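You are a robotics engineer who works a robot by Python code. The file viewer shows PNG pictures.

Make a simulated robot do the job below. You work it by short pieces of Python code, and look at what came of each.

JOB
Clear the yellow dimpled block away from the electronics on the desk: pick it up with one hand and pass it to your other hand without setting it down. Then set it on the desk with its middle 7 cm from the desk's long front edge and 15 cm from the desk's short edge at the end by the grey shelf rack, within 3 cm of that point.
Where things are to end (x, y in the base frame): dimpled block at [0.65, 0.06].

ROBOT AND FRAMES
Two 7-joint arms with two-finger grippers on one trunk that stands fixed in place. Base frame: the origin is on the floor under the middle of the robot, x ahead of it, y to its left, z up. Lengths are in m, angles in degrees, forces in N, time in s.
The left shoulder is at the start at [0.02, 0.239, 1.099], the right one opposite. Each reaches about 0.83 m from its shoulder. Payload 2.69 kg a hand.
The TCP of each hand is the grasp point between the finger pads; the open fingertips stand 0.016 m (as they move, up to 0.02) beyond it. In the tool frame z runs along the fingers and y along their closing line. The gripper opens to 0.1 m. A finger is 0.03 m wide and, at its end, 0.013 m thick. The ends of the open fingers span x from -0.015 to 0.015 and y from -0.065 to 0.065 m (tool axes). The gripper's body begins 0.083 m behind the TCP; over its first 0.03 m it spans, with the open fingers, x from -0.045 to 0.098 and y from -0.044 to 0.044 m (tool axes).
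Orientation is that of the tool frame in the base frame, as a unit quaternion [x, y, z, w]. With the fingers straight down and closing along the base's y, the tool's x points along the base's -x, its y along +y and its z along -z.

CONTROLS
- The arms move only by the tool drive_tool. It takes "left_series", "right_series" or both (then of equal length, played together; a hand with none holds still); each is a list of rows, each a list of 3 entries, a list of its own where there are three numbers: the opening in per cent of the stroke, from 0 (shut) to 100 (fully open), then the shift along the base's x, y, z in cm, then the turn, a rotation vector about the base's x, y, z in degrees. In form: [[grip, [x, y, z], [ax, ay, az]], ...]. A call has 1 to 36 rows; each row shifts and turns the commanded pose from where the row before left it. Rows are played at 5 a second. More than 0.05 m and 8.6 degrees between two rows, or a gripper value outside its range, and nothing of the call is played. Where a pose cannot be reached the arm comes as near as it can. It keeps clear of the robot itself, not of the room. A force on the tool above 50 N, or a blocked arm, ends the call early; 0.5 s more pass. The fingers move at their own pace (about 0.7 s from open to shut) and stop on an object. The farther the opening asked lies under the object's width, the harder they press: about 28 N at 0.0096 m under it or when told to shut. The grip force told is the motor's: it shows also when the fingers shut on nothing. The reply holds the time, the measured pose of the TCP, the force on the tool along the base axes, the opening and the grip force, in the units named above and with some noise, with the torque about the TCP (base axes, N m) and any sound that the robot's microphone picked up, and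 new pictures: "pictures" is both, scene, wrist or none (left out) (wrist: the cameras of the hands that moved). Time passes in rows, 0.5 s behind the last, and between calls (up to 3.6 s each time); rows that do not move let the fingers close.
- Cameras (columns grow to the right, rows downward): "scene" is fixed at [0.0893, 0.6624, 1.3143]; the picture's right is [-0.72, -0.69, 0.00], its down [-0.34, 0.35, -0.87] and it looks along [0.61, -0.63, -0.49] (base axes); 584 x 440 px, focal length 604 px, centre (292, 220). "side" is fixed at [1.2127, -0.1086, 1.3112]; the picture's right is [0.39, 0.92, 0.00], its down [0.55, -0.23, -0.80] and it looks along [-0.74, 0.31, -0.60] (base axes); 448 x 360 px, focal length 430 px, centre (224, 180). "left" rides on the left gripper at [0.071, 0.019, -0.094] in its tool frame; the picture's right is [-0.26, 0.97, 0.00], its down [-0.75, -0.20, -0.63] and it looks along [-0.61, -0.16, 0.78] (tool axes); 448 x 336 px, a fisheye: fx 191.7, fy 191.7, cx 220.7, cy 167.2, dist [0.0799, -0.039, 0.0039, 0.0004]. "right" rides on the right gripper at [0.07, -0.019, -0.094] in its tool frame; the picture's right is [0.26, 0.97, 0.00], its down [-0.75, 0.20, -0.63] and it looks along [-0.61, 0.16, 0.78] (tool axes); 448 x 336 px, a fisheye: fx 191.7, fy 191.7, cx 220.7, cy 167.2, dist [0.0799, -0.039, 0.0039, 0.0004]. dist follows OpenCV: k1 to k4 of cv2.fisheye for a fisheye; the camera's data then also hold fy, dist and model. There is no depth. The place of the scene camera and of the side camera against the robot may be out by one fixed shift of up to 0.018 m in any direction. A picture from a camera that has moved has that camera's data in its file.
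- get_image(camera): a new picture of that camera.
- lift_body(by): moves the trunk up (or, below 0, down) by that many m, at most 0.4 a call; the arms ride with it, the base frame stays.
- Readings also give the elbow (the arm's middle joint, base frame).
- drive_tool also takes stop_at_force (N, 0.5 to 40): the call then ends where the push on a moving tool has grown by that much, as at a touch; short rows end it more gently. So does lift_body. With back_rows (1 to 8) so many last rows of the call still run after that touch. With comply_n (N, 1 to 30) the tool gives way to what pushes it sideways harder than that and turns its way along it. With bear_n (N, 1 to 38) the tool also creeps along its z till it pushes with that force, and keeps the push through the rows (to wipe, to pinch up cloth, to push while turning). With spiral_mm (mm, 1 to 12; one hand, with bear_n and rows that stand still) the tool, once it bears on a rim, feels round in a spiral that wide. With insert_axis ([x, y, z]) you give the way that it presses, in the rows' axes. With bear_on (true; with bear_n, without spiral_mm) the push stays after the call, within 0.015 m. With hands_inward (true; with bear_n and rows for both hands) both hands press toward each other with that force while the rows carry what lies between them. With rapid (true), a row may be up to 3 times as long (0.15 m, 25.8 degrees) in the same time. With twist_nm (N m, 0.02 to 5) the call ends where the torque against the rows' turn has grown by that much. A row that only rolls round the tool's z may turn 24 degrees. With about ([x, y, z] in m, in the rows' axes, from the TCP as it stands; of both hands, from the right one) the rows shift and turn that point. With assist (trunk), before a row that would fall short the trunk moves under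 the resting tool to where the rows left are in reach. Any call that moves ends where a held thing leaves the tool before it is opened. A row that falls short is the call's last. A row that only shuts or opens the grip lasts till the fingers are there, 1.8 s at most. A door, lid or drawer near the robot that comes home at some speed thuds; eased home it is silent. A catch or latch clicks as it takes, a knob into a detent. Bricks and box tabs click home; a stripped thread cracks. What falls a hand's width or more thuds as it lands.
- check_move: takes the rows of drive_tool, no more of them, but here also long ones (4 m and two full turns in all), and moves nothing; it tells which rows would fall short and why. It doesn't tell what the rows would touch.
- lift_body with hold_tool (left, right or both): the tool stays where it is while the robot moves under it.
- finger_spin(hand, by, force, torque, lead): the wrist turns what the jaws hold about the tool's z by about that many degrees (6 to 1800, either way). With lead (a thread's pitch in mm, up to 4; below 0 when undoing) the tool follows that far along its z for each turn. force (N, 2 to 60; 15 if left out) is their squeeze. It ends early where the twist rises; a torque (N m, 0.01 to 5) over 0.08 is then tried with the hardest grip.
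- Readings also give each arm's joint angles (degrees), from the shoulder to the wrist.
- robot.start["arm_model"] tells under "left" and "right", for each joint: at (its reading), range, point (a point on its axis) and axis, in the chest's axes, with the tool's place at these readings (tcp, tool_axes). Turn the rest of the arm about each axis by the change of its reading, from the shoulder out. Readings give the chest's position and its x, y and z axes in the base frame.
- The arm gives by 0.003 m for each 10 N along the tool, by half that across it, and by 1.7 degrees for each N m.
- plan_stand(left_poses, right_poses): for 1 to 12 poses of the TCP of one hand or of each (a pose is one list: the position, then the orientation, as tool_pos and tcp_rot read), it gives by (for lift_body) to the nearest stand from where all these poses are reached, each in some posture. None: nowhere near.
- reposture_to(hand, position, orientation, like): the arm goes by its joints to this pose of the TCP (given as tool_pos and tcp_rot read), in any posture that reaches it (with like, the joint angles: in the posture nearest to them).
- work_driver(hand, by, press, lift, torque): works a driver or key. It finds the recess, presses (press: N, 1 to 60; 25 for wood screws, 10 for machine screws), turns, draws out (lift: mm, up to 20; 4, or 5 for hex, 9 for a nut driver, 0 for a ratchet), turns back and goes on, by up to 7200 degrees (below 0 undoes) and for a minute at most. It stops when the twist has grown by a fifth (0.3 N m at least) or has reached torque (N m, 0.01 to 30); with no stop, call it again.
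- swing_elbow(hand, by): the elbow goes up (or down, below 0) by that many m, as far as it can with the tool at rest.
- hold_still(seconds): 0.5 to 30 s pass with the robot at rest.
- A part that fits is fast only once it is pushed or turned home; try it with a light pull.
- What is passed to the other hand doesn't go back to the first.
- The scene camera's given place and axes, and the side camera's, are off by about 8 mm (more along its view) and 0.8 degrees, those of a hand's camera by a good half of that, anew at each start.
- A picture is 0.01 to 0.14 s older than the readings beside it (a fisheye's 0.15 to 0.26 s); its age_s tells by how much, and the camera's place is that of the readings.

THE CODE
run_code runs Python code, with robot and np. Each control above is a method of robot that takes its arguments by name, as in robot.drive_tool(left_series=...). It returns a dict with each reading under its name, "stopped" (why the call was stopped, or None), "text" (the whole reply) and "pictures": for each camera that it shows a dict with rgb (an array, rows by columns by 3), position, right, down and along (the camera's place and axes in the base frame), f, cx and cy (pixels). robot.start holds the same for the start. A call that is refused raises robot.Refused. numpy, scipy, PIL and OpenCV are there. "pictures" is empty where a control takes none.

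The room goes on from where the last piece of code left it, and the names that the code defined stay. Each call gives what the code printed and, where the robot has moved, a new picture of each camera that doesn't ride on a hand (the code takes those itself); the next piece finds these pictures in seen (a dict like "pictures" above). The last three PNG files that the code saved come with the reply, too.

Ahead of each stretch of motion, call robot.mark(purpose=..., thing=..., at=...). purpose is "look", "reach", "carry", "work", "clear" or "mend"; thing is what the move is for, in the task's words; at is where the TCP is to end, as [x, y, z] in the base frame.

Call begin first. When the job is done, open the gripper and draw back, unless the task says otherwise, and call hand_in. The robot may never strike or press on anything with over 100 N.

Request:
begin()

```text
The code runs in /workdir/runs/start0.
time_s: 0.0
left_tool_pos: [0.4267, 0.3761, 0.9939]
left_tcp_rot: [0.0, 1.0, -0.001, -0.001]
left_ft_force: [-0.2, -0.8, 0.7]
left_ft_torque: [0.01, -0.02, -0.01]
left_opening: 0.1002
left_grip_force: 0.1
left_joint angles: [156.6, 10.2, -16.0, 105.2, -3.1, -48.7, -16.7]
left_elbow: [0.1711, 0.3056, 1.379]
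right_tool_pos: [0.4936, -0.0549, 1.0547]
right_tcp_rot: [-0.001, 1.0, -0.001, 0.0]
right_ft_force: [1.0, 0.2, 0.5]
right_ft_torque: [0.03, 0.0, -0.01]
right_opening: 0.0997
right_grip_force: 0.1
right_joint angles: [146.5, -6.1, 26.5, 79.0, -10.9, -67.7, 29.4]
right_elbow: [0.2175, -0.1887, 1.3508]
trunk travel left (down, up): [-0.325, 0.365]
chest position: [0.0208, 0.0008, 1.0987]
chest axes: [[0.9999, 0.0004, -0.0173], [-0.0004, 1.0, 0.0], [0.0173, 0.0001, 0.9999]]
at 0 s; pictures: scene, side
```

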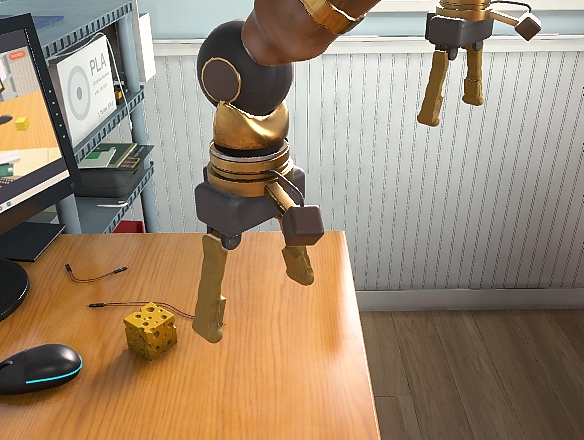

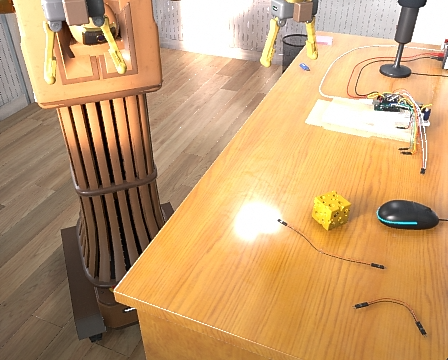

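```python
import numpy as np, cv2, json
from PIL import Image
s=robot.start
for k,v in s.items():
    if k not in('pictures','text'): print(k, v)
for c,p in s['pictures'].items():
    print(c,{k:v for k,v in p.items() if k!='rgb'})
def save(p,name,sc=2,box=None):
    im=Image.fromarray(np.asarray(p['rgb']).astype(np.uint8))
    if box: im=im.crop(box)
    im=im.resize((int(im.width*sc),int(im.height*sc)),Image.BICUBIC)
    im.save(name)
save(s['pictures']['scene'],'a.png',2)
save(s['pictures']['side'],'b.png',2.5)
```

```text
stopped None
time_s 0.0
left_tool_pos [0.4267, 0.3761, 0.9939]
left_tcp_rot [0.0, 1.0, -0.001, -0.001]
left_ft_force [-0.2, -0.8, 0.7]
left_ft_torque [0.01, -0.02, -0.01]
left_opening 0.1002
left_grip_force 0.1
left_joint angles [156.6, 10.2, -16.0, 105.2, -3.1, -48.7, -16.7]
left_elbow [0.1711, 0.3056, 1.379]
right_tool_pos [0.4936, -0.0549, 1.0547]
right_tcp_rot [-0.001, 1.0, -0.001, 0.0]
right_ft_force [1.0, 0.2, 0.5]
right_ft_torque [0.03, 0.0, -0.01]
right_opening 0.0997
right_grip_force 0.1
right_joint angles [146.5, -6.1, 26.5, 79.0, -10.9, -67.7, 29.4]
right_elbow [0.2175, -0.1887, 1.3508]
trunk travel left (down, up) [-0.325, 0.365]
chest position [0.0208, 0.0008, 1.0987]
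chest axes [[0.9999, 0.0004, -0.0173], [-0.0004, 1.0, 0.0], [0.0173, 0.0001, 0.9999]]
arm_model {'left': {'at': [156.61, 10.23, -15.95, 105.25, -3.09, -48.67, -16.67], 'range': [[-66.0, 170.0], [-23.0, 147.0], [-147.0, 147.0], [2.0, 144.0], [-164.0, 164.0], [-115.0, 115.0], [-172.0, 172.0]], 'point': [[0.001, 0.1697, 0.0004], [0.001, 0.2388, 0.0004], [0.0373, 0.2559, 0.0885], [0.1476, 0.304, 0.2816], [0.2357, 0.3316, 0.2438], [0.3857, 0.3749, 0.1151], [0.3875, 0.3748, 0.0601]], 'axis': [[0.0, -1.0, 0.0], [-0.9246, 0.0, 0.381], [-0.3749, -0.1775, -0.9099], [-0.3192, 0.9462, -0.0531], [-0.7412, -0.2143, 0.6362], [0.2869, -0.9579, 0.0116], [-0.0336, 0.002, 0.9994]], 'slides': [False, False, False, False, False, False, False], 'tcp': [0.3925, 0.3745, -0.0898], 'tool_axes': [[-0.9994, -0.0003, -0.0336], [-0.0002, 1.0, -0.002], [0.0336, -0.002, -0.9994]]}, 'right': {'at': [146.49, -6.12, 26.45, 79.03, -10.89, -67.71, 29.43], 'range': [[-66.0, 170.0], [-23.0, 147.0], [-147.0, 147.0], [2.0, 144.0], [-164.0, 164.0], [-115.0, 115.0], [-172.0, 172.0]], 'point': [[0.001, -0.1698, 0.0004], [0.001, -0.2389, 0.0004], [0.0527, -0.2286, 0.0815], [0.1949, -0.1914, 0.2553], [0.2842, -0.1475, 0.249], [0.4497, -0.0554, 0.1778], [0.4516, -0.0554, 0.1228]], 'axis': [[0.0, -1.0, 0.0], [0.8432, 0.0, -0.5376], [0.5345, 0.1066, 0.8384], [-0.4269, 0.8902, 0.159], [0.8178, 0.4551, -0.3522], [0.4922, -0.8703, 0.0181], [0.0342, -0.0014, -0.9994]], 'slides': [False, False, False, False, False, False, False], 'tcp': [0.4567, -0.0556, -0.0271], 'tool_axes': [[-0.9994, -0.0013, -0.0342], [-0.0012, 1.0, -0.0015], [0.0342, -0.0014, -0.9994]]}}
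scene {'position': array([0.0893, 0.6624, 1.3143]), 'right': array([-0.719, -0.695,  0.   ]), 'down': array([-0.3386,  0.3503, -0.8733]), 'along': array([ 0.607 , -0.6279, -0.4872]), 'f': 604.4, 'cx': 292.0, 'cy': 220.0, 'age_s': 0.095}
right {'position': array([ 0.4234, -0.0743,  1.149 ]), 'right': array([-0.2579,  0.9661, -0.0022]), 'down': array([0.7505, 0.2018, 0.6292]), 'along': array([ 0.6085,  0.1606, -0.7772]), 'f': 191.7, 'cx': 220.7, 'cy': 167.2, 'fy': 191.7, 'dist': array([ 0.0799, -0.039 ,  0.0039,  0.0004]), 'model': 'fisheye', 'age_s': 0.229}
left {'position': array([0.3567, 0.3942, 1.0892]), 'right': array([ 0.2579,  0.9661, -0.0032]), 'down': array([ 0.7507, -0.1983,  0.6302]), 'along': array([ 0.6082, -0.1649, -0.7765]), 'f': 191.7, 'cx': 220.7, 'cy': 167.2, 'fy': 191.7, 'dist': array([ 0.0799, -0.039 ,  0.0039,  0.0004]), 'model': 'fisheye', 'age_s': 0.204}
side {'position': array([ 1.2127, -0.1086,  1.3112]), 'right': array([0.3866, 0.9222, 0.    ]), 'down': array([ 0.5496, -0.2304, -0.803 ]), 'along': array([-0.7405,  0.3105, -0.596 ]), 'f': 429.9, 'cx': 224.0, 'cy': 180.0, 'age_s': 0.1}
at 0 s; pictures: a.png, b.png
```

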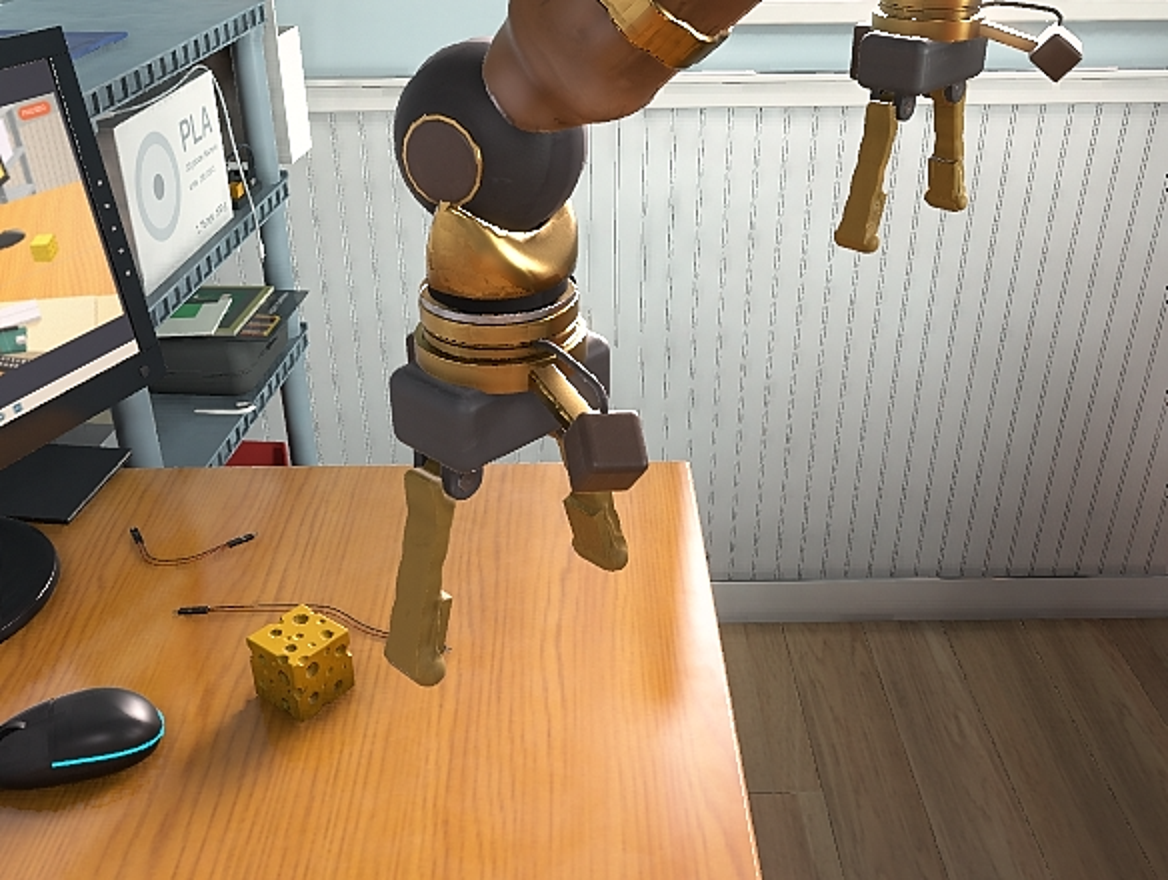

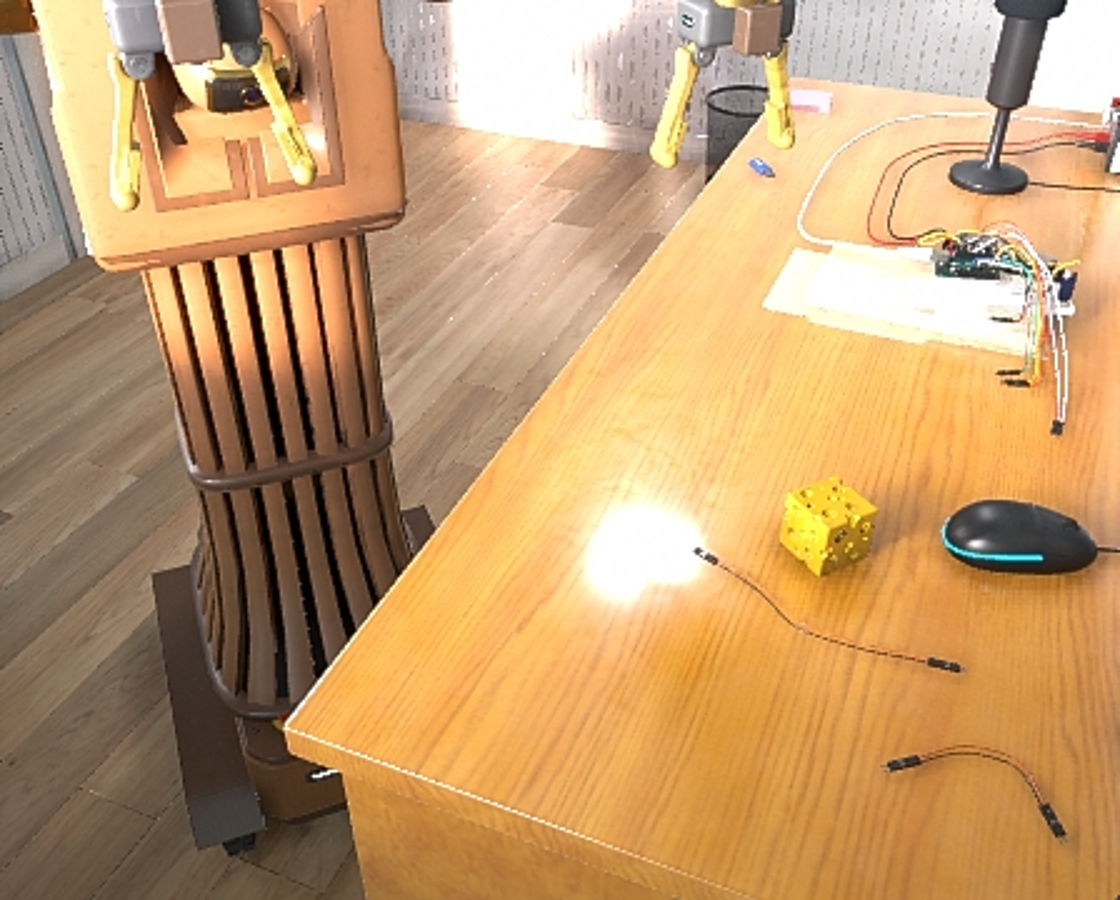

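```python
P=s['pictures']
save(P['left'],'a.png',2.5)
save(P['right'],'b.png',2.5)
def crop(p,box,sc):
    im=Image.fromarray(np.asarray(p['rgb']).astype(np.uint8)).crop(box)
    return im.resize((int(im.width*sc),int(im.height*sc)),Image.BICUBIC)
a=crop(P['scene'],(115,293,185,368),10); b=crop(P['side'],(302,182,362,242),12)
im=Image.new('RGB',(a.width+b.width,max(a.height,b.height))); im.paste(a,(0,0)); im.paste(b,(a.width,0)); im.save('c.png')
```

```text
at 0 s; pictures: a.png, b.png, c.png
```

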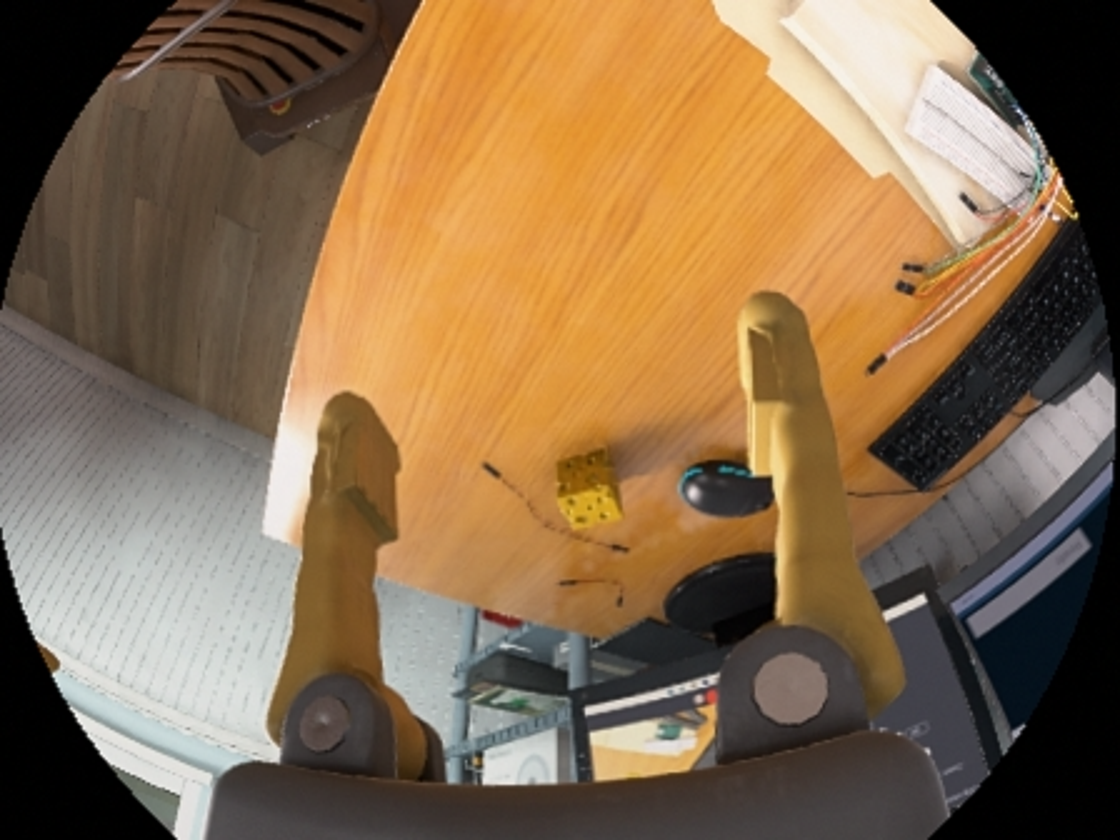

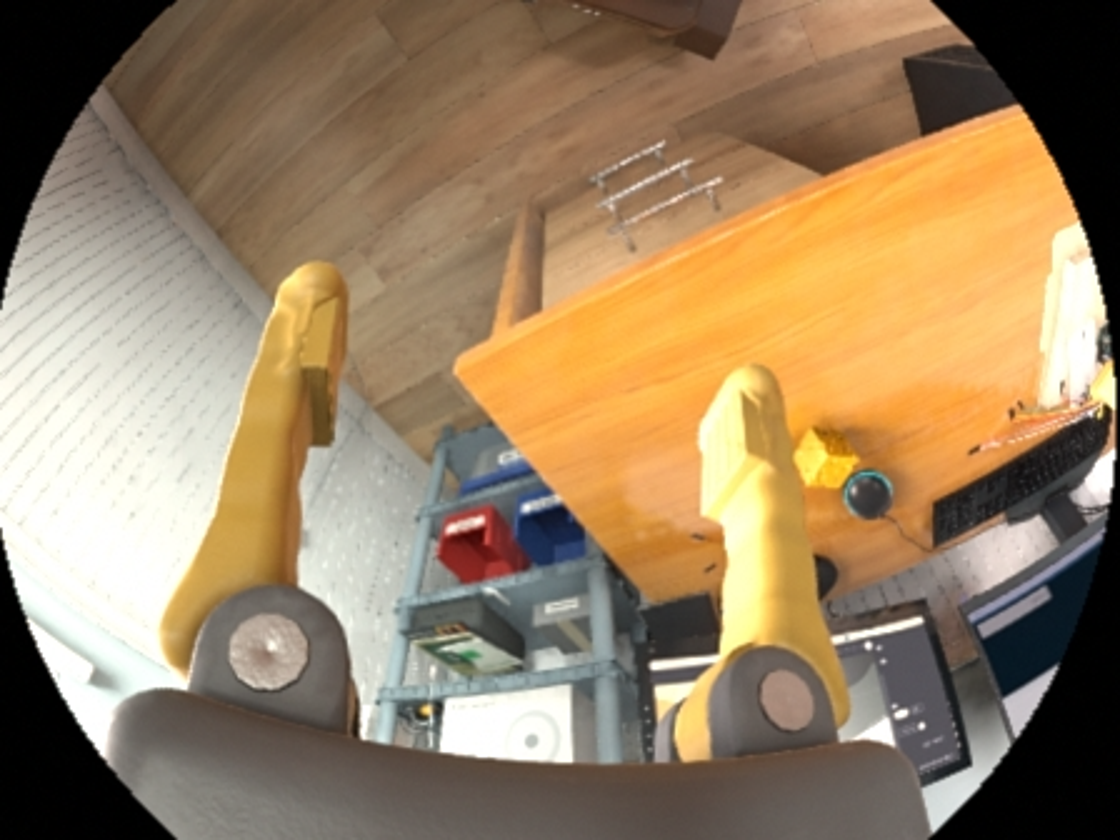

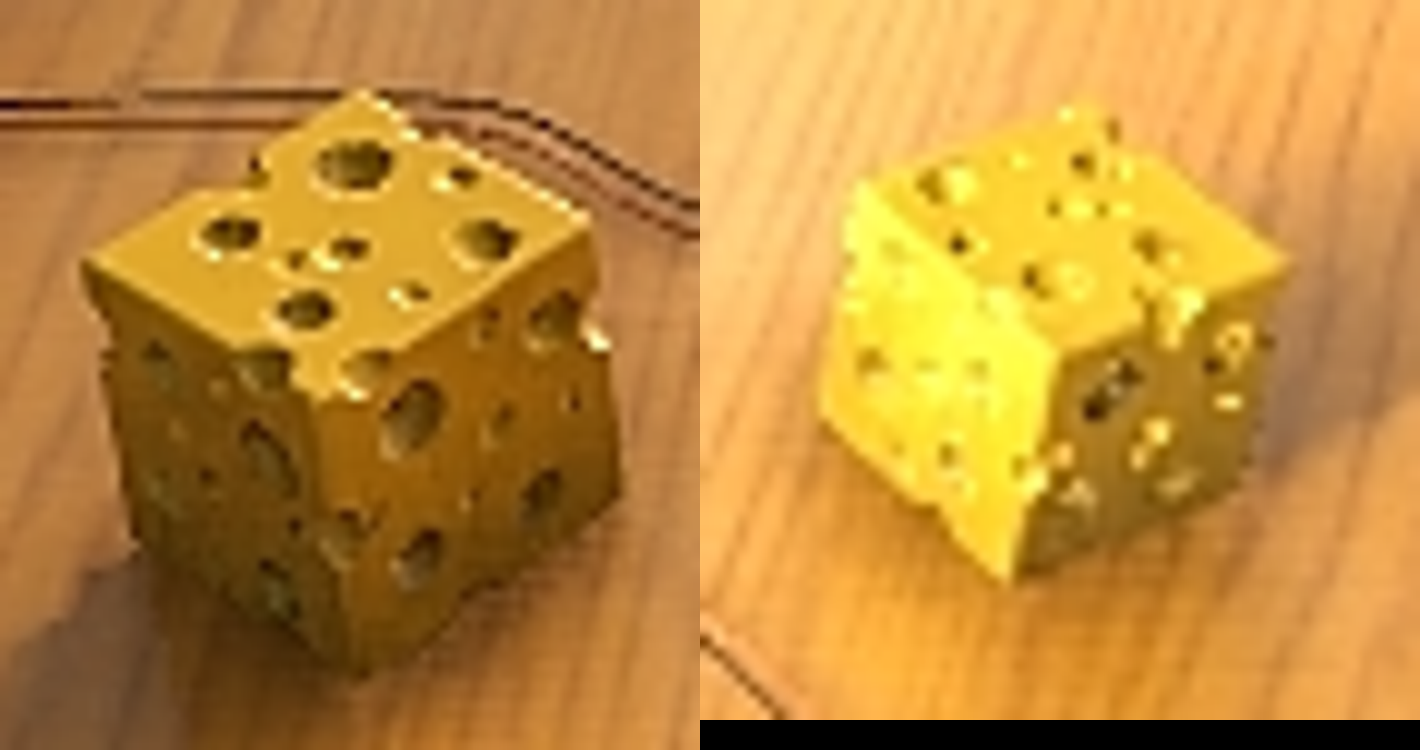

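```python
from scipy.spatial.transform import Rotation as R
from scipy.optimize import least_squares
def ray(p,u,v):
    if p.get('model')=='fisheye':
        K=np.array([[p['f'],0,p['cx']],[0,p['fy'],p['cy']],[0,0,1.]])
        xd=(u-p['cx'])/p['f']; yd=(v-p['cy'])/p['fy']; rd=np.hypot(xd,yd); k=p['dist']; th=rd
        for i in range(30):
            th-= (th*(1+k[0]*th**2+k[1]*th**4+k[2]*th**6+k[3]*th**8)-rd)/(1+3*k[0]*th**2+5*k[1]*th**4+7*k[2]*th**6+9*k[3]*th**8)
        c=np.array([np.sin(th)*xd/rd,np.sin(th)*yd/rd,np.cos(th)])
    else:
        c=np.array([(u-p['cx'])/p['f'],(v-p['cy'])/p['f'],1])
    d=c[0]*np.array(p['right'])+c[1]*np.array(p['down'])+c[2]*np.array(p['along'])
    return np.array(p['position']),d/np.linalg.norm(d)
def proj(p,X):
    X=np.atleast_2d(X)-np.array(p['position'])
    c=np.stack([X@np.array(p['right']),X@np.array(p['down']),X@np.array(p['along'])],1)
    if p.get('model')=='fisheye':
        r=np.hypot(c[:,0],c[:,1]); th=np.arctan2(r,c[:,2]); k=p['dist']
        td=th*(1+k[0]*th**2+k[1]*th**4+k[2]*th**6+k[3]*th**8)
        return np.stack([p['cx']+p['f']*td*c[:,0]/r,p['cy']+p['fy']*td*c[:,1]/r],1)
    return np.stack([p['cx']+p['f']*c[:,0]/c[:,2],p['cy']+p['f']*c[:,1]/c[:,2]],1)
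def tri(rays):
    A=np.zeros((3,3));b=np.zeros(3)
    for o,d in rays:
        M=np.eye(3)-np.outer(d,d);A+=M;b+=M@o
    X=np.linalg.solve(A,b)
    return X,[round(float(np.linalg.norm(np.cross(X-o,d))),4) for o,d in rays]
def onz(p,u,v,z):
    o,d=ray(p,u,v); return o+d*(z-o[2])/d[2]
np.set_printoptions(precision=4,suppress=True)
sc=lambda x,y:(115+x/10,293+y/10)
sd=lambda x,y:(302+(x-700)/12,182+y/12)
pts={'T++':(sc(83,262),sd(1292,262)),'T+-':(sc(362,90),sd(1058,352)),'T--':(sc(592,217),sd(860,185)),'T-+':(sc(318,398),sd(1088,103)),
'B++':(sc(135,548),sd(1245,490)),'B--':(sc(622,495),sd(820,410)),
'corner':((689/2,462/2),(286/2.5,728/2.5)),
'w1':((178/2,611/2),(962/2.5,668/2.5)),'w2':((254/2,537/2),(886/2.5,767/2.5)),'w3':((133/2,528/2),(1062/2.5,837/2.5))}
for k,(a,b) in pts.items():
    print(k,*tri([ray(P['scene'],*a),ray(P['side'],*b)]))
print('corner R', tri([ray(P['right'],455/2.5,368/2.5),ray(P['left'],263/2.5,533/2.5)]))
print('corner all', tri([ray(P['right'],455/2.5,368/2.5),ray(P['left'],263/2.5,533/2.5),ray(P['scene'],689/2,462/2),ray(P['side'],286/2.5,728/2.5)]))
a=crop(P['left'],(210,168,260,218),14); b=crop(P['right'],(306,160,356,210),14)
im=Image.new('RGB',(a.width+b.width,max(a.height,b.height))); im.paste(a,(0,0)); im.paste(b,(a.width,0)); im.save('c.png')
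```

```text
T++ [0.7231 0.3522 0.7872] [0.0064, 0.0064]
T+- [0.7273 0.3042 0.7883] [0.0073, 0.0073]
T-- [0.6794 0.2989 0.7879] [0.0073, 0.0073]
T-+ [0.6753 0.3464 0.7869] [0.0066, 0.0066]
B++ [0.7217 0.3534 0.7373] [0.0073, 0.0073]
B-- [0.6785 0.2995 0.7387] [0.0068, 0.0068]
corner [ 0.7065 -0.1048  0.7381] [0.0104, 0.0104]
w1 [0.8464 0.3425 0.741 ] [0.0062, 0.0062]
w2 [0.8938 0.2439 0.7402] [0.006, 0.006]
w3 [0.978  0.309  0.7425] [0.0052, 0.0052]
corner R (array([ 0.7099, -0.1011,  0.7453]), [0.0067, 0.0067])
corner all (array([ 0.7097, -0.1034,  0.7418]), [0.0044, 0.0094, 0.0125, 0.0093])
at 0 s; pictures: c.png
```

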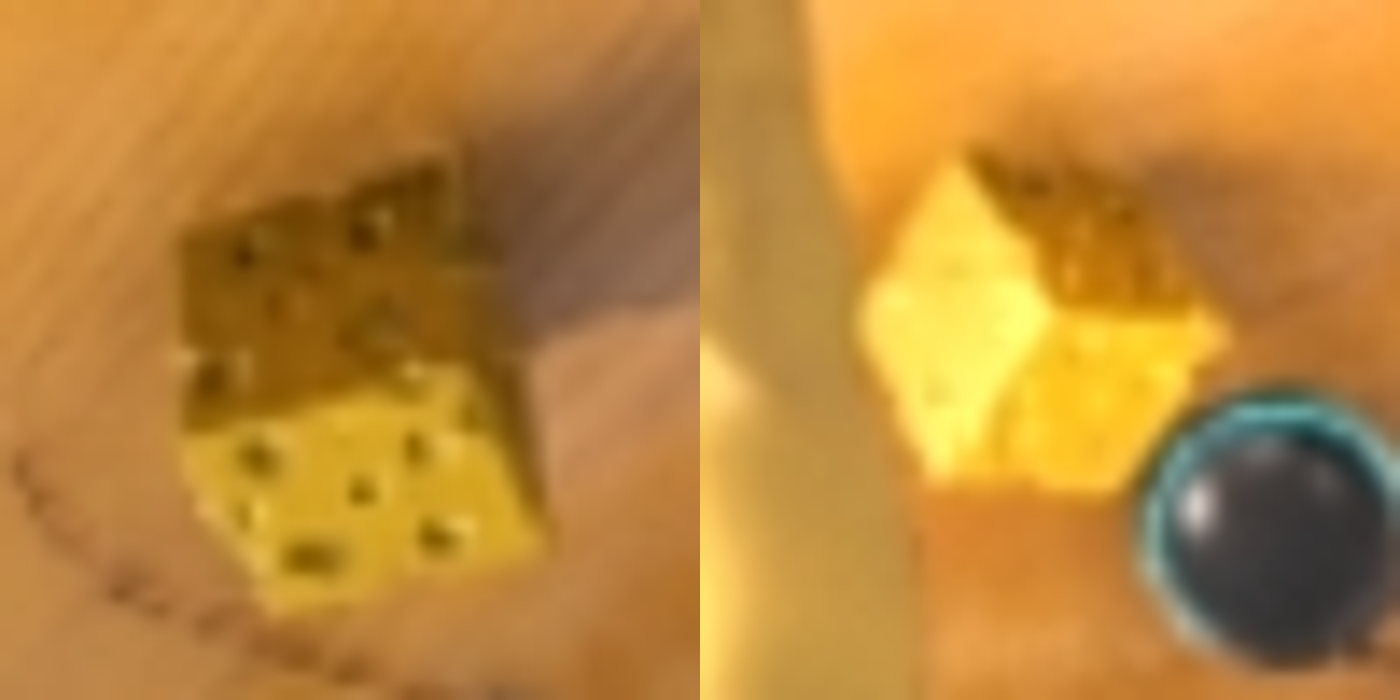

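```python
def side_by(ims,name):
    im=Image.new('RGB',(sum(i.width for i in ims),max(i.height for i in ims)));x=0
    for i in ims: im.paste(i,(x,0));x+=i.width
    im.save(name)
side_by([crop(P['scene'],(180,130,340,350),4.5),crop(P['scene'],(405,0,550,135),5.5)],'a.png')
side_by([crop(P['side'],(30,0,140,95),7),crop(P['side'],(250,0,330,80),8)],'b.png')
side_by([crop(P['right'],(170,35,340,165),7)],'c.png')
```

```text
at 0 s; pictures: a.png, b.png, c.png
```

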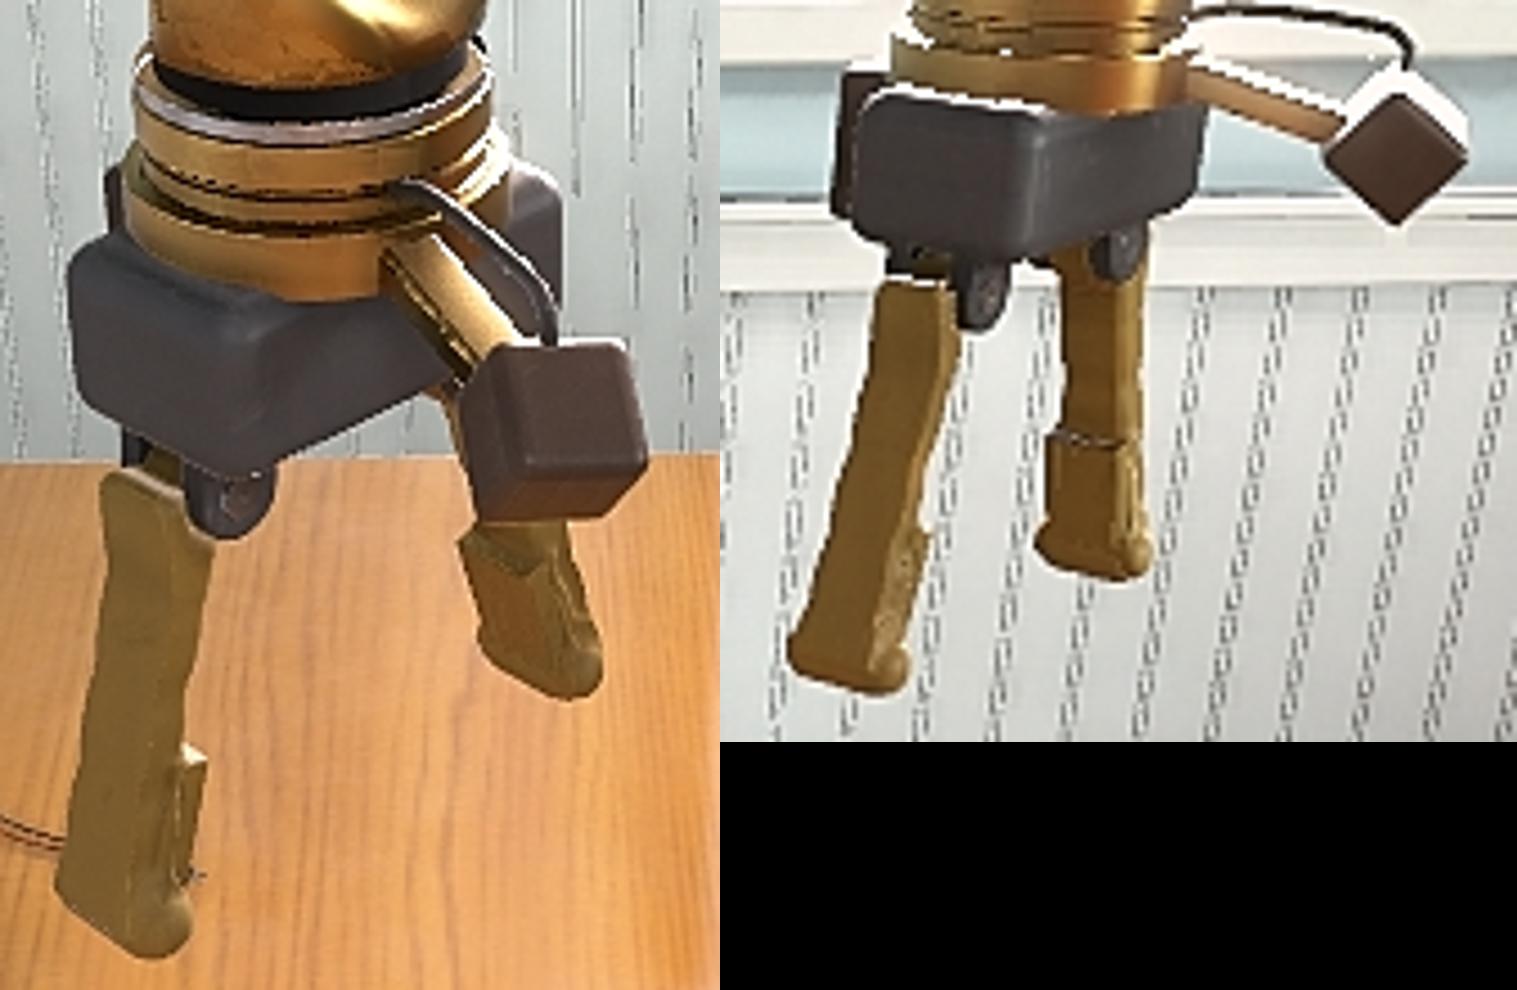

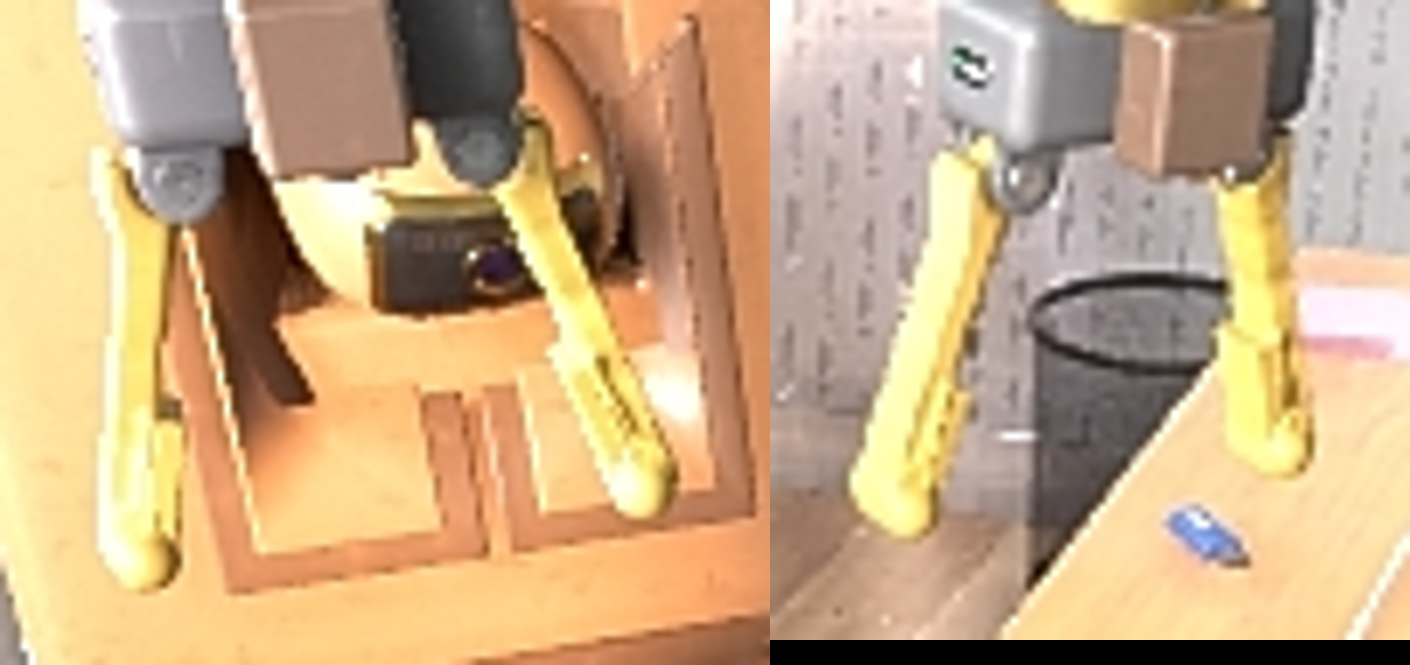

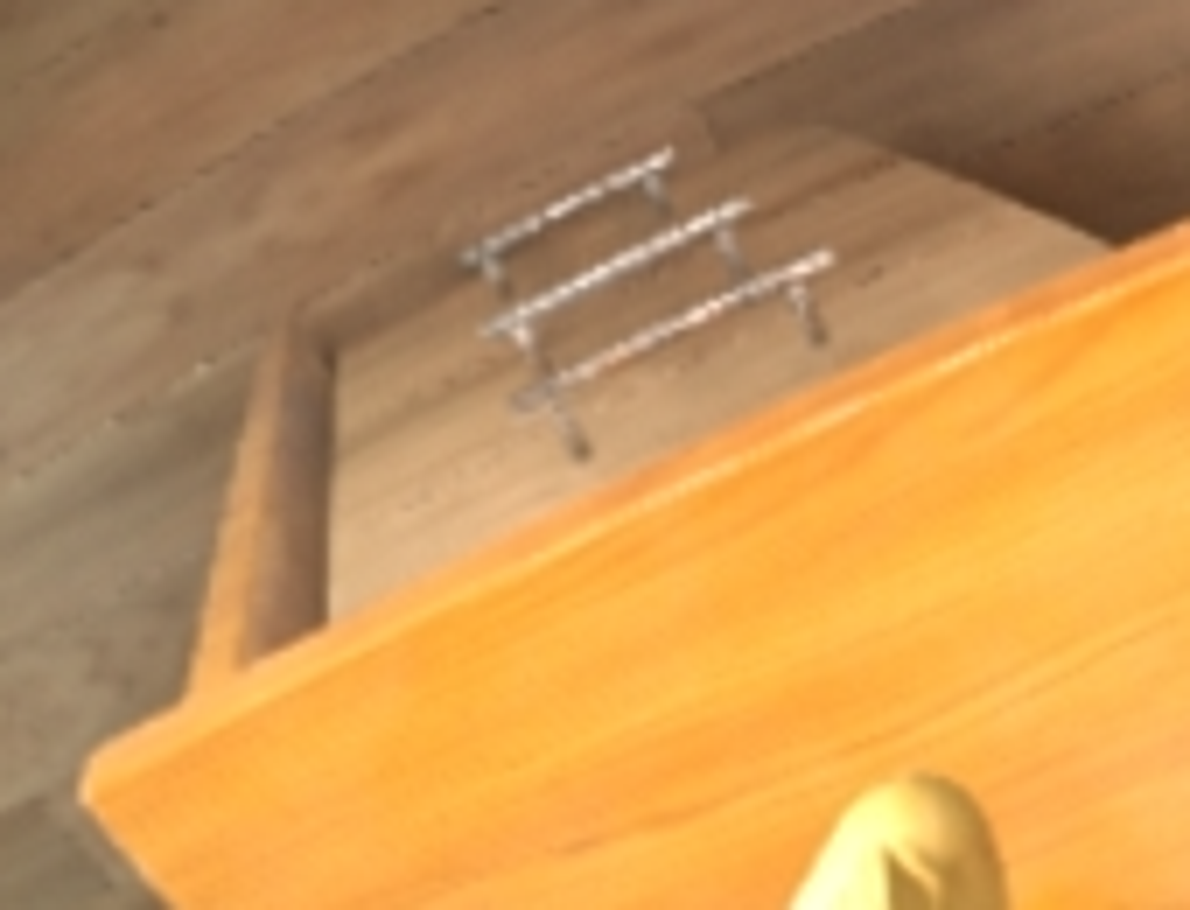

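```python
def pose(r,h): return np.array(r[h+'_tool_pos']),R.from_quat(r[h+'_tcp_rot'])
lf=lambda x,y:(210+x/14,168+y/14)
rt=lambda x,y:(306+(x-700)/14,160+y/14)
views={'scene':(P['scene'],'scene',s),'side':(P['side'],'side',s),'left':(P['left'],'left',s),'right':(P['right'],'right',s)}
cubeobs=[('scene',(1,1,1),sc(83,262)),('scene',(1,-1,1),sc(362,90)),('scene',(-1,-1,1),sc(592,217)),('scene',(-1,1,1),sc(318,398)),('scene',(1,1,0),sc(135,548)),('scene',(-1,1,0),sc(358,680)),('scene',(-1,-1,0),sc(622,495)),
('side',(1,1,1),sd(1292,262)),('side',(1,-1,1),sd(1058,352)),('side',(-1,-1,1),sd(860,185)),('side',(-1,1,1),sd(1088,103)),('side',(1,1,0),sd(1245,490)),('side',(1,-1,0),sd(1010,583)),('side',(-1,-1,0),sd(820,410)),
('left',(-1,-1,0),lf(180,238)),('left',(-1,1,0),lf(455,145)),('left',(-1,-1,1),lf(180,440)),('left',(-1,1,1),lf(468,365)),('left',(1,1,1),lf(548,550)),('left',(1,-1,1),lf(275,618)),
('right',(-1,-1,0),rt(957,148)),('right',(1,-1,0),rt(855,320)),('right',(1,-1,1),rt(935,487)),('right',(-1,-1,1),rt(1052,313)),('right',(-1,1,1),rt(1228,320))]
a1=lambda x,y:(180+x/4.5,130+y/4.5); a2=lambda x,y:(405+(x-720)/5.5,y/5.5); b1=lambda x,y:(30+x/7,y/7); b2=lambda x,y:(250+(x-770)/8,y/8); h=lambda x,y:(x/2.5,y/2.5); h2=lambda x,y:(x/2,y/2)
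fobs=[('scene','left','b',1,1,a1(163,928)),('scene','left','b',-1,1,a1(82,885)),('scene','left','b',1,-1,a1(577,672)),('scene','left','k',1,1,a1(238,500)),
('scene','right','b',1,1,a2(888,670)),('scene','right','b',-1,1,a2(810,655)),('scene','right','b',1,-1,a2(1132,557)),('scene','right','b',-1,-1,a2(1055,545)),('scene','right','k',1,1,a2(989,292)),('scene','right','k',1,-1,a2(1126,245)),
('side','right','b',-1,-1,b1(143,560)),('side','right','b',-1,1,b1(640,490)),('side','right','k',-1,-1,b1(177,182)),('side','right','k',-1,1,b1(480,145)),
('side','left','b',-1,-1,b2(908,510)),('side','left','b',-1,1,b2(1285,450)),('side','left','k',-1,-1,b2(1025,182)),
('left','left','k',1,1,h(790,688)),('left','left','k',1,-1,h(324,723)),('left','left','b',1,1,h(773,323)),('left','left','b',1,-1,h(347,420)),
('right','right','k',1,-1,h(268,652)),('right','right','k',1,1,h(786,699)),('right','right','b',1,-1,h(313,295)),('right','right','b',1,1,h(751,394))]
cornerobs=[('right',(170+88/7,35+800/7)),('left',h(263,533)),('scene',h2(689,462)),('side',h(286,728))]
freeobs=[(0,'scene',h2(193,610)),(0,'side',h(944,665)),(0,'left',h(620,548)),(1,'scene',h2(241,540)),(1,'side',h(903,763)),(1,'left',h(568,582)),(1,'right',h(701,537)),(2,'scene',h2(136,536)),(2,'side',h(1053,820)),(2,'left',h(620,601)),(2,'right',h(710,568)),(3,'side',h(705,555)),(3,'left',h(491,470))]
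frontobs=[('scene',h2(761,878)),('scene',h2(722,650)),('side',h(500,451)),('side',h(705,187)),('left',h(420,3)),('left',h(330,218)),('left',h(287,390)),('right',(170+700/7,35+472/7)),('right',(170+1000/7,35+338/7))]
shortobs=[('scene',h2(140,468)),('scene',h2(380,465)),('side',h(750,898)),('side',h(500,806)),('left',h(460,601)),('right',h(560,499)),('right',h(640,595))]
cams=['scene','side','left','right']
def corr(p,cam,r,x):
    i=cams.index(cam)*6; dt=x[i:i+3]; dr=x[i+3:i+6]
    if cam in('left','right'):
        Rt=pose(r,cam)[1]; dt=Rt.apply(dt); dr=Rt.apply(dr)
    Q=R.from_rotvec(dr); q=dict(p); q['position']=np.array(p['position'])+dt
    for k in('right','down','along'): q[k]=Q.apply(np.array(p[k]))
    return q
def res(x,verbose=False):
    V={k:corr(*v,x) for k,v in views.items()}
    cx,cy,yaw,sx,sy,sz,dz,ex,ey,ea=x[24:34]; b=x[34:37]; kn=x[37:40]; fp=x[40:48].reshape(4,2)
    out=[]
    for i,c in enumerate(cams):
        out+=list(x[6*i:6*i+3]/(0.010 if i<2 else 0.003))+list(x[6*i+3:6*i+6]/np.radians(0.6 if i<2 else 0.35))
    out+=list((b-[0.0085,0.0585,0.0095])/0.001)+list((kn-[0.02,0.03,-0.072])/0.01)
    def add(tag,v,X,uv,sg):
        e=proj(V[v],X)[0]-uv; out.extend(e/sg)
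        if verbose: print(tag,v,e.round(1))
    for v,c,uv in cubeobs:
        add(c,v,np.array([cx,cy,dz])+R.from_euler('z',yaw).apply([c[0]*sx/2,c[1]*sy/2,c[2]*sz]),uv,0.7)
    for v,hd,t,i,j,uv in fobs:
        p0,R0=pose(views[v][2],hd); add((hd,t,i,j),v,p0+R0.apply((b if t=='b' else kn)*[i,j,1]),uv,1.2)
    for v,uv in cornerobs: add('corner',v,np.array([ex,ey,dz]),uv,1.0)
    for i,v,uv in freeobs: add(i,v,np.r_[fp[i],dz+0.0015],uv,0.8)
    n=np.array([np.cos(ea),np.sin(ea)]); t=np.array([-n[1],n[0]])
    for obs,nn in((frontobs,n),(shortobs,t)):
        for v,uv in obs:
            e=(onz(V[v],*uv,dz)[:2]-[ex,ey])@nn; out.append(e/0.003)
            if verbose: print('edge',v,round(e,4))
    return np.array(out)
x0=np.r_[np.zeros(24),0.70,0.325,0.1,0.049,0.049,0.049,0.74,0.708,-0.103,0.78,0.0085,0.0585,0.0095,0.02,0.03,-0.072,0.84,0.34,0.89,0.25,0.97,0.3,0.67,0.22]
sol=least_squares(res,x0,x_scale=0.01,loss='soft_l1'); X=sol.x
res(X,True)
sig=np.sqrt(np.diag(np.linalg.inv(sol.jac.T@sol.jac)))
print(X[:24].reshape(4,6)); print(X[24:34],np.degrees(X[[26,33]])); print(sig[24:34]); print(X[34:48])
```

```text
(1, 1, 1) scene [-0. -0.]
(1, -1, 1) scene [-0.4  0.1]
(-1, -1, 1) scene [-0.1  0.3]
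(-1, 1, 1) scene [-0.2  0.4]
(1, 1, 0) scene [-0.3 -0.7]
(-1, 1, 0) scene [0.2 0.6]
(-1, -1, 0) scene [0.4 0.3]
(1, 1, 1) side [-0.1 -0.3]
(1, -1, 1) side [-0.3  0.2]
(-1, -1, 1) side [-0.1  0. ]
(-1, 1, 1) side [ 0.2 -0.5]
(1, 1, 0) side [-0.5  0. ]
(1, -1, 0) side [-0.   0.4]
(-1, -1, 0) side [0.2 0.5]
(-1, -1, 0) left [-0.2 -0.5]
(-1, 1, 0) left [-0.9  0.8]
(-1, -1, 1) left [-0.1  0.4]
(-1, 1, 1) left [-0.1  0.4]
(1, 1, 1) left [ 0.1 -0.1]
(1, -1, 1) left [ 0.4 -0.2]
(-1, -1, 0) right [-0.3  0.2]
(1, -1, 0) right [-0.  -0.2]
(1, -1, 1) right [ 0.2 -0.5]
(-1, -1, 1) right [-0.3 -0.1]
(-1, 1, 1) right [0.  0.8]
('left', 'b', 1, 1) scene [-2.5 -0.1]
('left', 'b', -1, 1) scene [ 1.7 -0.4]
('left', 'b', 1, -1) scene [-0.4 -0.5]
('left', 'k', 1, 1) scene [ 0.5 -0.1]
('right', 'b', 1, 1) scene [-1.7 -0. ]
('right', 'b', -1, 1) scene [ 0.4 -0.6]
('right', 'b', 1, -1) scene [-1.1 -0.2]
('right', 'b', -1, -1) scene [ 1.2 -0.8]
('right', 'k', 1, 1) scene [0.1 1. ]
('right', 'k', 1, -1) scene [1.2 0.6]
('right', 'b', -1, -1) side [-0.5  0.6]
('right', 'b', -1, 1) side [ 1.1 -0.1]
('right', 'k', -1, -1) side [-0.6  0.1]
('right', 'k', -1, 1) side [0.3 0.5]
('left', 'b', -1, -1) side [0.4 0.3]
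('left', 'b', -1, 1) side [0.8 0.2]
('left', 'k', -1, -1) side [ 0.4 -0.2]
('left', 'k', 1, 1) left [0.3 0.4]
('left', 'k', 1, -1) left [ 0.2 -0.2]
('left', 'b', 1, 1) left [-0.5 -0.6]
('left', 'b', 1, -1) left [ 0.1 -0.7]
('right', 'k', 1, -1) right [-0.1 -0.1]
('right', 'k', 1, 1) right [-0.5  0.3]
('right', 'b', 1, -1) right [1.  0.1]
('right', 'b', 1, 1) right [ 1.1 -0.5]
corner right [-1.  -0.1]
corner left [ 0.2 -0.4]
corner scene [-0.4 -0.4]
corner side [-0.9 -0.7]
0 scene [0.2 0.2]
0 side [0.2 0. ]
0 left [-0.2  0.1]
1 scene [0.2 0.2]
1 side [ 0.4 -0.2]
1 left [-0.1  0. ]
1 right [-0.8 -0. ]
2 scene [ 0.3 -0.1]
2 side [ 0.2 -0. ]
2 left [ 0.  -0.1]
2 right [0.3 0.2]
3 side [-0.1  0.2]
3 left [ 0.1 -0.2]
edge scene 0.0002
edge scene -0.0004
edge side 0.0015
edge side 0.0014
edge left -0.0012
edge left -0.002
edge left 0.0001
edge right -0.0033
edge right -0.0017
edge scene 0.0019
edge scene 0.0011
edge side -0.002
edge side -0.001
edge left 0.0008
edge right -0.0005
edge right -0.0055
[[ 0.0004  0.0112  0.0053  0.0032 -0.004   0.0035]
 [ 0.0007  0.0044  0.0133  0.0008  0.0069  0.0039]
 [ 0.0037  0.002   0.0037  0.0013 -0.0051  0.0076]
 [-0.0038  0.0047  0.0012 -0.0048  0.003   0.0009]]
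[ 0.6939  0.3391  0.1106  0.0484  0.0487  0.0496  0.7498  0.706  -0.0956
  0.7844] [ 6.3393 44.9415]
[0.0016 0.0014 0.0114 0.0008 0.0007 0.0008 0.002  0.0022 0.0018 0.0042]
[ 0.0094  0.0586  0.0093  0.012   0.0328 -0.0747  0.8328  0.3473  0.8907
  0.2689  0.9612  0.3269  0.6652  0.2466]
at 0 s; pictures: none, as the robot has not moved
```

```python
R0=R.from_quat([0,1,0,0])
def ori(yaw,tilt): return R.from_euler('z',yaw,degrees=True)*R.from_euler('y',-tilt,degrees=True)*R0
def hand_boxes(w,hd):
    B=[]
    I=R.identity()
    def bx(n,lo,hi): lo=np.array(lo);hi=np.array(hi);B.append((n,(lo+hi)/2,I,(hi-lo)/2))
    bx('body',[-0.045,-0.044,-0.15],[0.045,0.044,-0.083]); bx('wrist',[-0.05,-0.05,-0.25],[0.05,0.05,-0.15])
    sg=1 if hd=='left' else -1
    bx('cam',[0.04,sg*0.02-0.022,-0.13],[0.102,sg*0.02+0.022,-0.083])
    th=np.radians(16.95)*(w-0.049)/0.051
    for j in(1,-1):
        Q=R.from_rotvec([-j*th,0,0]); pv=np.array([0,j*0.033,-0.0747])
        for n,c,hs in(('knuckle',[0,0.002,-0.001],[0.016,0.014,0.011]),('shank',[0,0.002,0.043],[0.0115,0.006,0.043]),('pad',[0,-0.004,0.068],[0.012,0.0045,0.015]),('tip',[0,0,0.0878],[0.0155,0.0065,0.0065])):
            B.append((n+'+-'[j<0],pv+Q.apply(np.array(c)*[1,j,1]),Q,np.array(hs)))
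    return B
def world(B,p,Q): return [(n,p+Q.apply(c),Q*r,hs) for n,c,r,hs in B]
import itertools
CN=np.array(list(itertools.product([-1,1],repeat=3))); ED=[(i,j) for i in range(8) for j in range(i) if np.abs(CN[i]-CN[j]).sum()==2]
EP=np.concatenate([CN[i]+np.linspace(0,1,25)[:,None]*(CN[j]-CN[i]) for i,j in ED])
def sdf(b,Pn):
    q=np.abs(b[2].inv().apply(Pn-b[1]))-b[3]; return np.linalg.norm(np.maximum(q,0),axis=1)+np.minimum(q.max(1),0)
def clear(B1,B2,n=3):
    o=[]
    P1=[b[1]+b[2].apply(EP*b[3]) for b in B1];P2=[b[1]+b[2].apply(EP*b[3]) for b in B2]
    for a,pa in zip(B1,P1):
        for b,pb in zip(B2,P2): o.append((round(float(min(sdf(a,pb).min(),sdf(b,pa).min())),4),a[0],b[0]))
    return sorted(o)[:n]
def overlay(p,B,box,scl,col=(0,255,255)):
    im=np.array(crop(p,box,scl))
    for b in B:
        for i,j in ED:
            uv=(proj(p,b[1]+b[2].apply((CN[i]+np.linspace(0,1,6)[:,None]*(CN[j]-CN[i]))*b[3]))-box[:2])*scl
            cv2.polylines(im,[uv.round().astype(np.int32)],False,col,1,cv2.LINE_AA)
    return Image.fromarray(im)
V={k:corr(*v,X) for k,v in views.items()}
BL=world(hand_boxes(0.1,'left'),*pose(s,'left'));BR=world(hand_boxes(0.1,'right'),*pose(s,'right'))
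side_by([overlay(V['scene'],BL,(180,130,340,350),4),overlay(V['scene'],BR,(405,0,550,135),4),overlay(V['side'],BR,(30,0,140,95),5)],'a.png')
def cube_box(c,yaw): return [('cube',np.array(c),R.from_euler('z',yaw,degrees=True),np.full(3,0.0245))]
n_=np.array([1,1,0])/2**.5;t_=np.array([-1,1,0])/2**.5
desk=[('desk',np.array([0.706,-0.0956,0.735])+0.35*n_+0.8*t_,R.from_euler('z',45,degrees=True),np.array([0.35,0.8,0.015]))]
for al in(28,32,36):
  for be in(75,80,85):
    L=world(hand_boxes(0.049,'left'),np.array([0.006,0,0.005]),ori(0,al))
    Rr=world(hand_boxes(0.049,'right'),np.array([0,-0.001,0.0]),ori(90,be))
    Rp=world(hand_boxes(0.08,'right'),np.array([0.65,0.06,0.7745])-0.001*n_,ori(45,be))
    print(al,be,clear(L,Rr,3),clear(Rp,desk,12)[::2])
for al in(25,28,32,36):
    print(al,robot.plan_stand(left_poses=[[0.70,0.34,0.78,*ori(6.3,al).as_quat()]])['text'])
print(robot.plan_stand(right_poses=[[0.65,0.06,0.775,*ori(45,80).as_quat()]])['text'])
```

```text
28 75 [(0.0001, 'tip-', 'shank-'), (0.0014, 'tip-', 'pad-'), (0.0044, 'pad-', 'pad-')] [(0.0045, 'tip+', 'desk'), (0.0106, 'shank+', 'desk'), (0.0107, 'pad+', 'desk'), (0.0223, 'body', 'desk'), (0.0253, 'knuckle+', 'desk'), (0.0893, 'wrist', 'desk')]
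28 80 [(0.0001, 'tip-', 'shank-'), (0.0021, 'tip-', 'pad-'), (0.0045, 'pad-', 'pad-')] [(0.0059, 'tip+', 'desk'), (0.0112, 'pad+', 'desk'), (0.0113, 'shank+', 'desk'), (0.0189, 'body', 'desk'), (0.0196, 'knuckle+', 'desk'), (0.0859, 'wrist', 'desk')]
28 85 [(0.0001, 'tip-', 'shank-'), (0.0031, 'tip-', 'pad-'), (0.0045, 'pad-', 'pad-')] [(0.0074, 'tip+', 'desk'), (0.0118, 'pad+', 'desk'), (0.0121, 'shank+', 'desk'), (0.014, 'knuckle+', 'desk'), (0.016, 'body', 'desk'), (0.083, 'wrist', 'desk')]
32 75 [(-0.0005, 'tip-', 'shank-'), (0.0014, 'tip-', 'pad-'), (0.0045, 'pad-', 'pad-')] [(0.0045, 'tip+', 'desk'), (0.0106, 'shank+', 'desk'), (0.0107, 'pad+', 'desk'), (0.0223, 'body', 'desk'), (0.0253, 'knuckle+', 'desk'), (0.0893, 'wrist', 'desk')]
32 80 [(-0.0005, 'tip-', 'shank-'), (0.0023, 'tip-', 'pad-'), (0.0045, 'pad-', 'pad-')] [(0.0059, 'tip+', 'desk'), (0.0112, 'pad+', 'desk'), (0.0113, 'shank+', 'desk'), (0.0189, 'body', 'desk'), (0.0196, 'knuckle+', 'desk'), (0.0859, 'wrist', 'desk')]
32 85 [(-0.0005, 'tip-', 'shank-'), (0.0031, 'tip-', 'pad-'), (0.0044, 'pad-', 'pad-')] [(0.0074, 'tip+', 'desk'), (0.0118, 'pad+', 'desk'), (0.0121, 'shank+', 'desk'), (0.014, 'knuckle+', 'desk'), (0.016, 'body', 'desk'), (0.083, 'wrist', 'desk')]
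36 75 [(-0.0011, 'tip-', 'shank-'), (0.0014, 'tip-', 'pad-'), (0.0046, 'pad-', 'pad-')] [(0.0045, 'tip+', 'desk'), (0.0106, 'shank+', 'desk'), (0.0107, 'pad+', 'desk'), (0.0223, 'body', 'desk'), (0.0253, 'knuckle+', 'desk'), (0.0893, 'wrist', 'desk')]
36 80 [(-0.0011, 'tip-', 'shank-'), (0.0024, 'tip-', 'pad-'), (0.0046, 'pad-', 'pad-')] [(0.0059, 'tip+', 'desk'), (0.0112, 'pad+', 'desk'), (0.0113, 'shank+', 'desk'), (0.0189, 'body', 'desk'), (0.0196, 'knuckle+', 'desk'), (0.0859, 'wrist', 'desk')]
36 85 [(-0.0011, 'tip-', 'shank-'), (0.0032, 'tip-', 'pad-'), (0.0045, 'pad-', 'pad-')] [(0.0074, 'tip+', 'desk'), (0.0118, 'pad+', 'desk'), (0.0121, 'shank+', 'desk'), (0.014, 'knuckle+', 'desk'), (0.016, 'body', 'desk'), (0.083, 'wrist', 'desk')]
25 by: None
28 by: None
32 by: -0.1
36 by: -0.1
by: -0.3
at 0 s; pictures: scene, side, a.png
```

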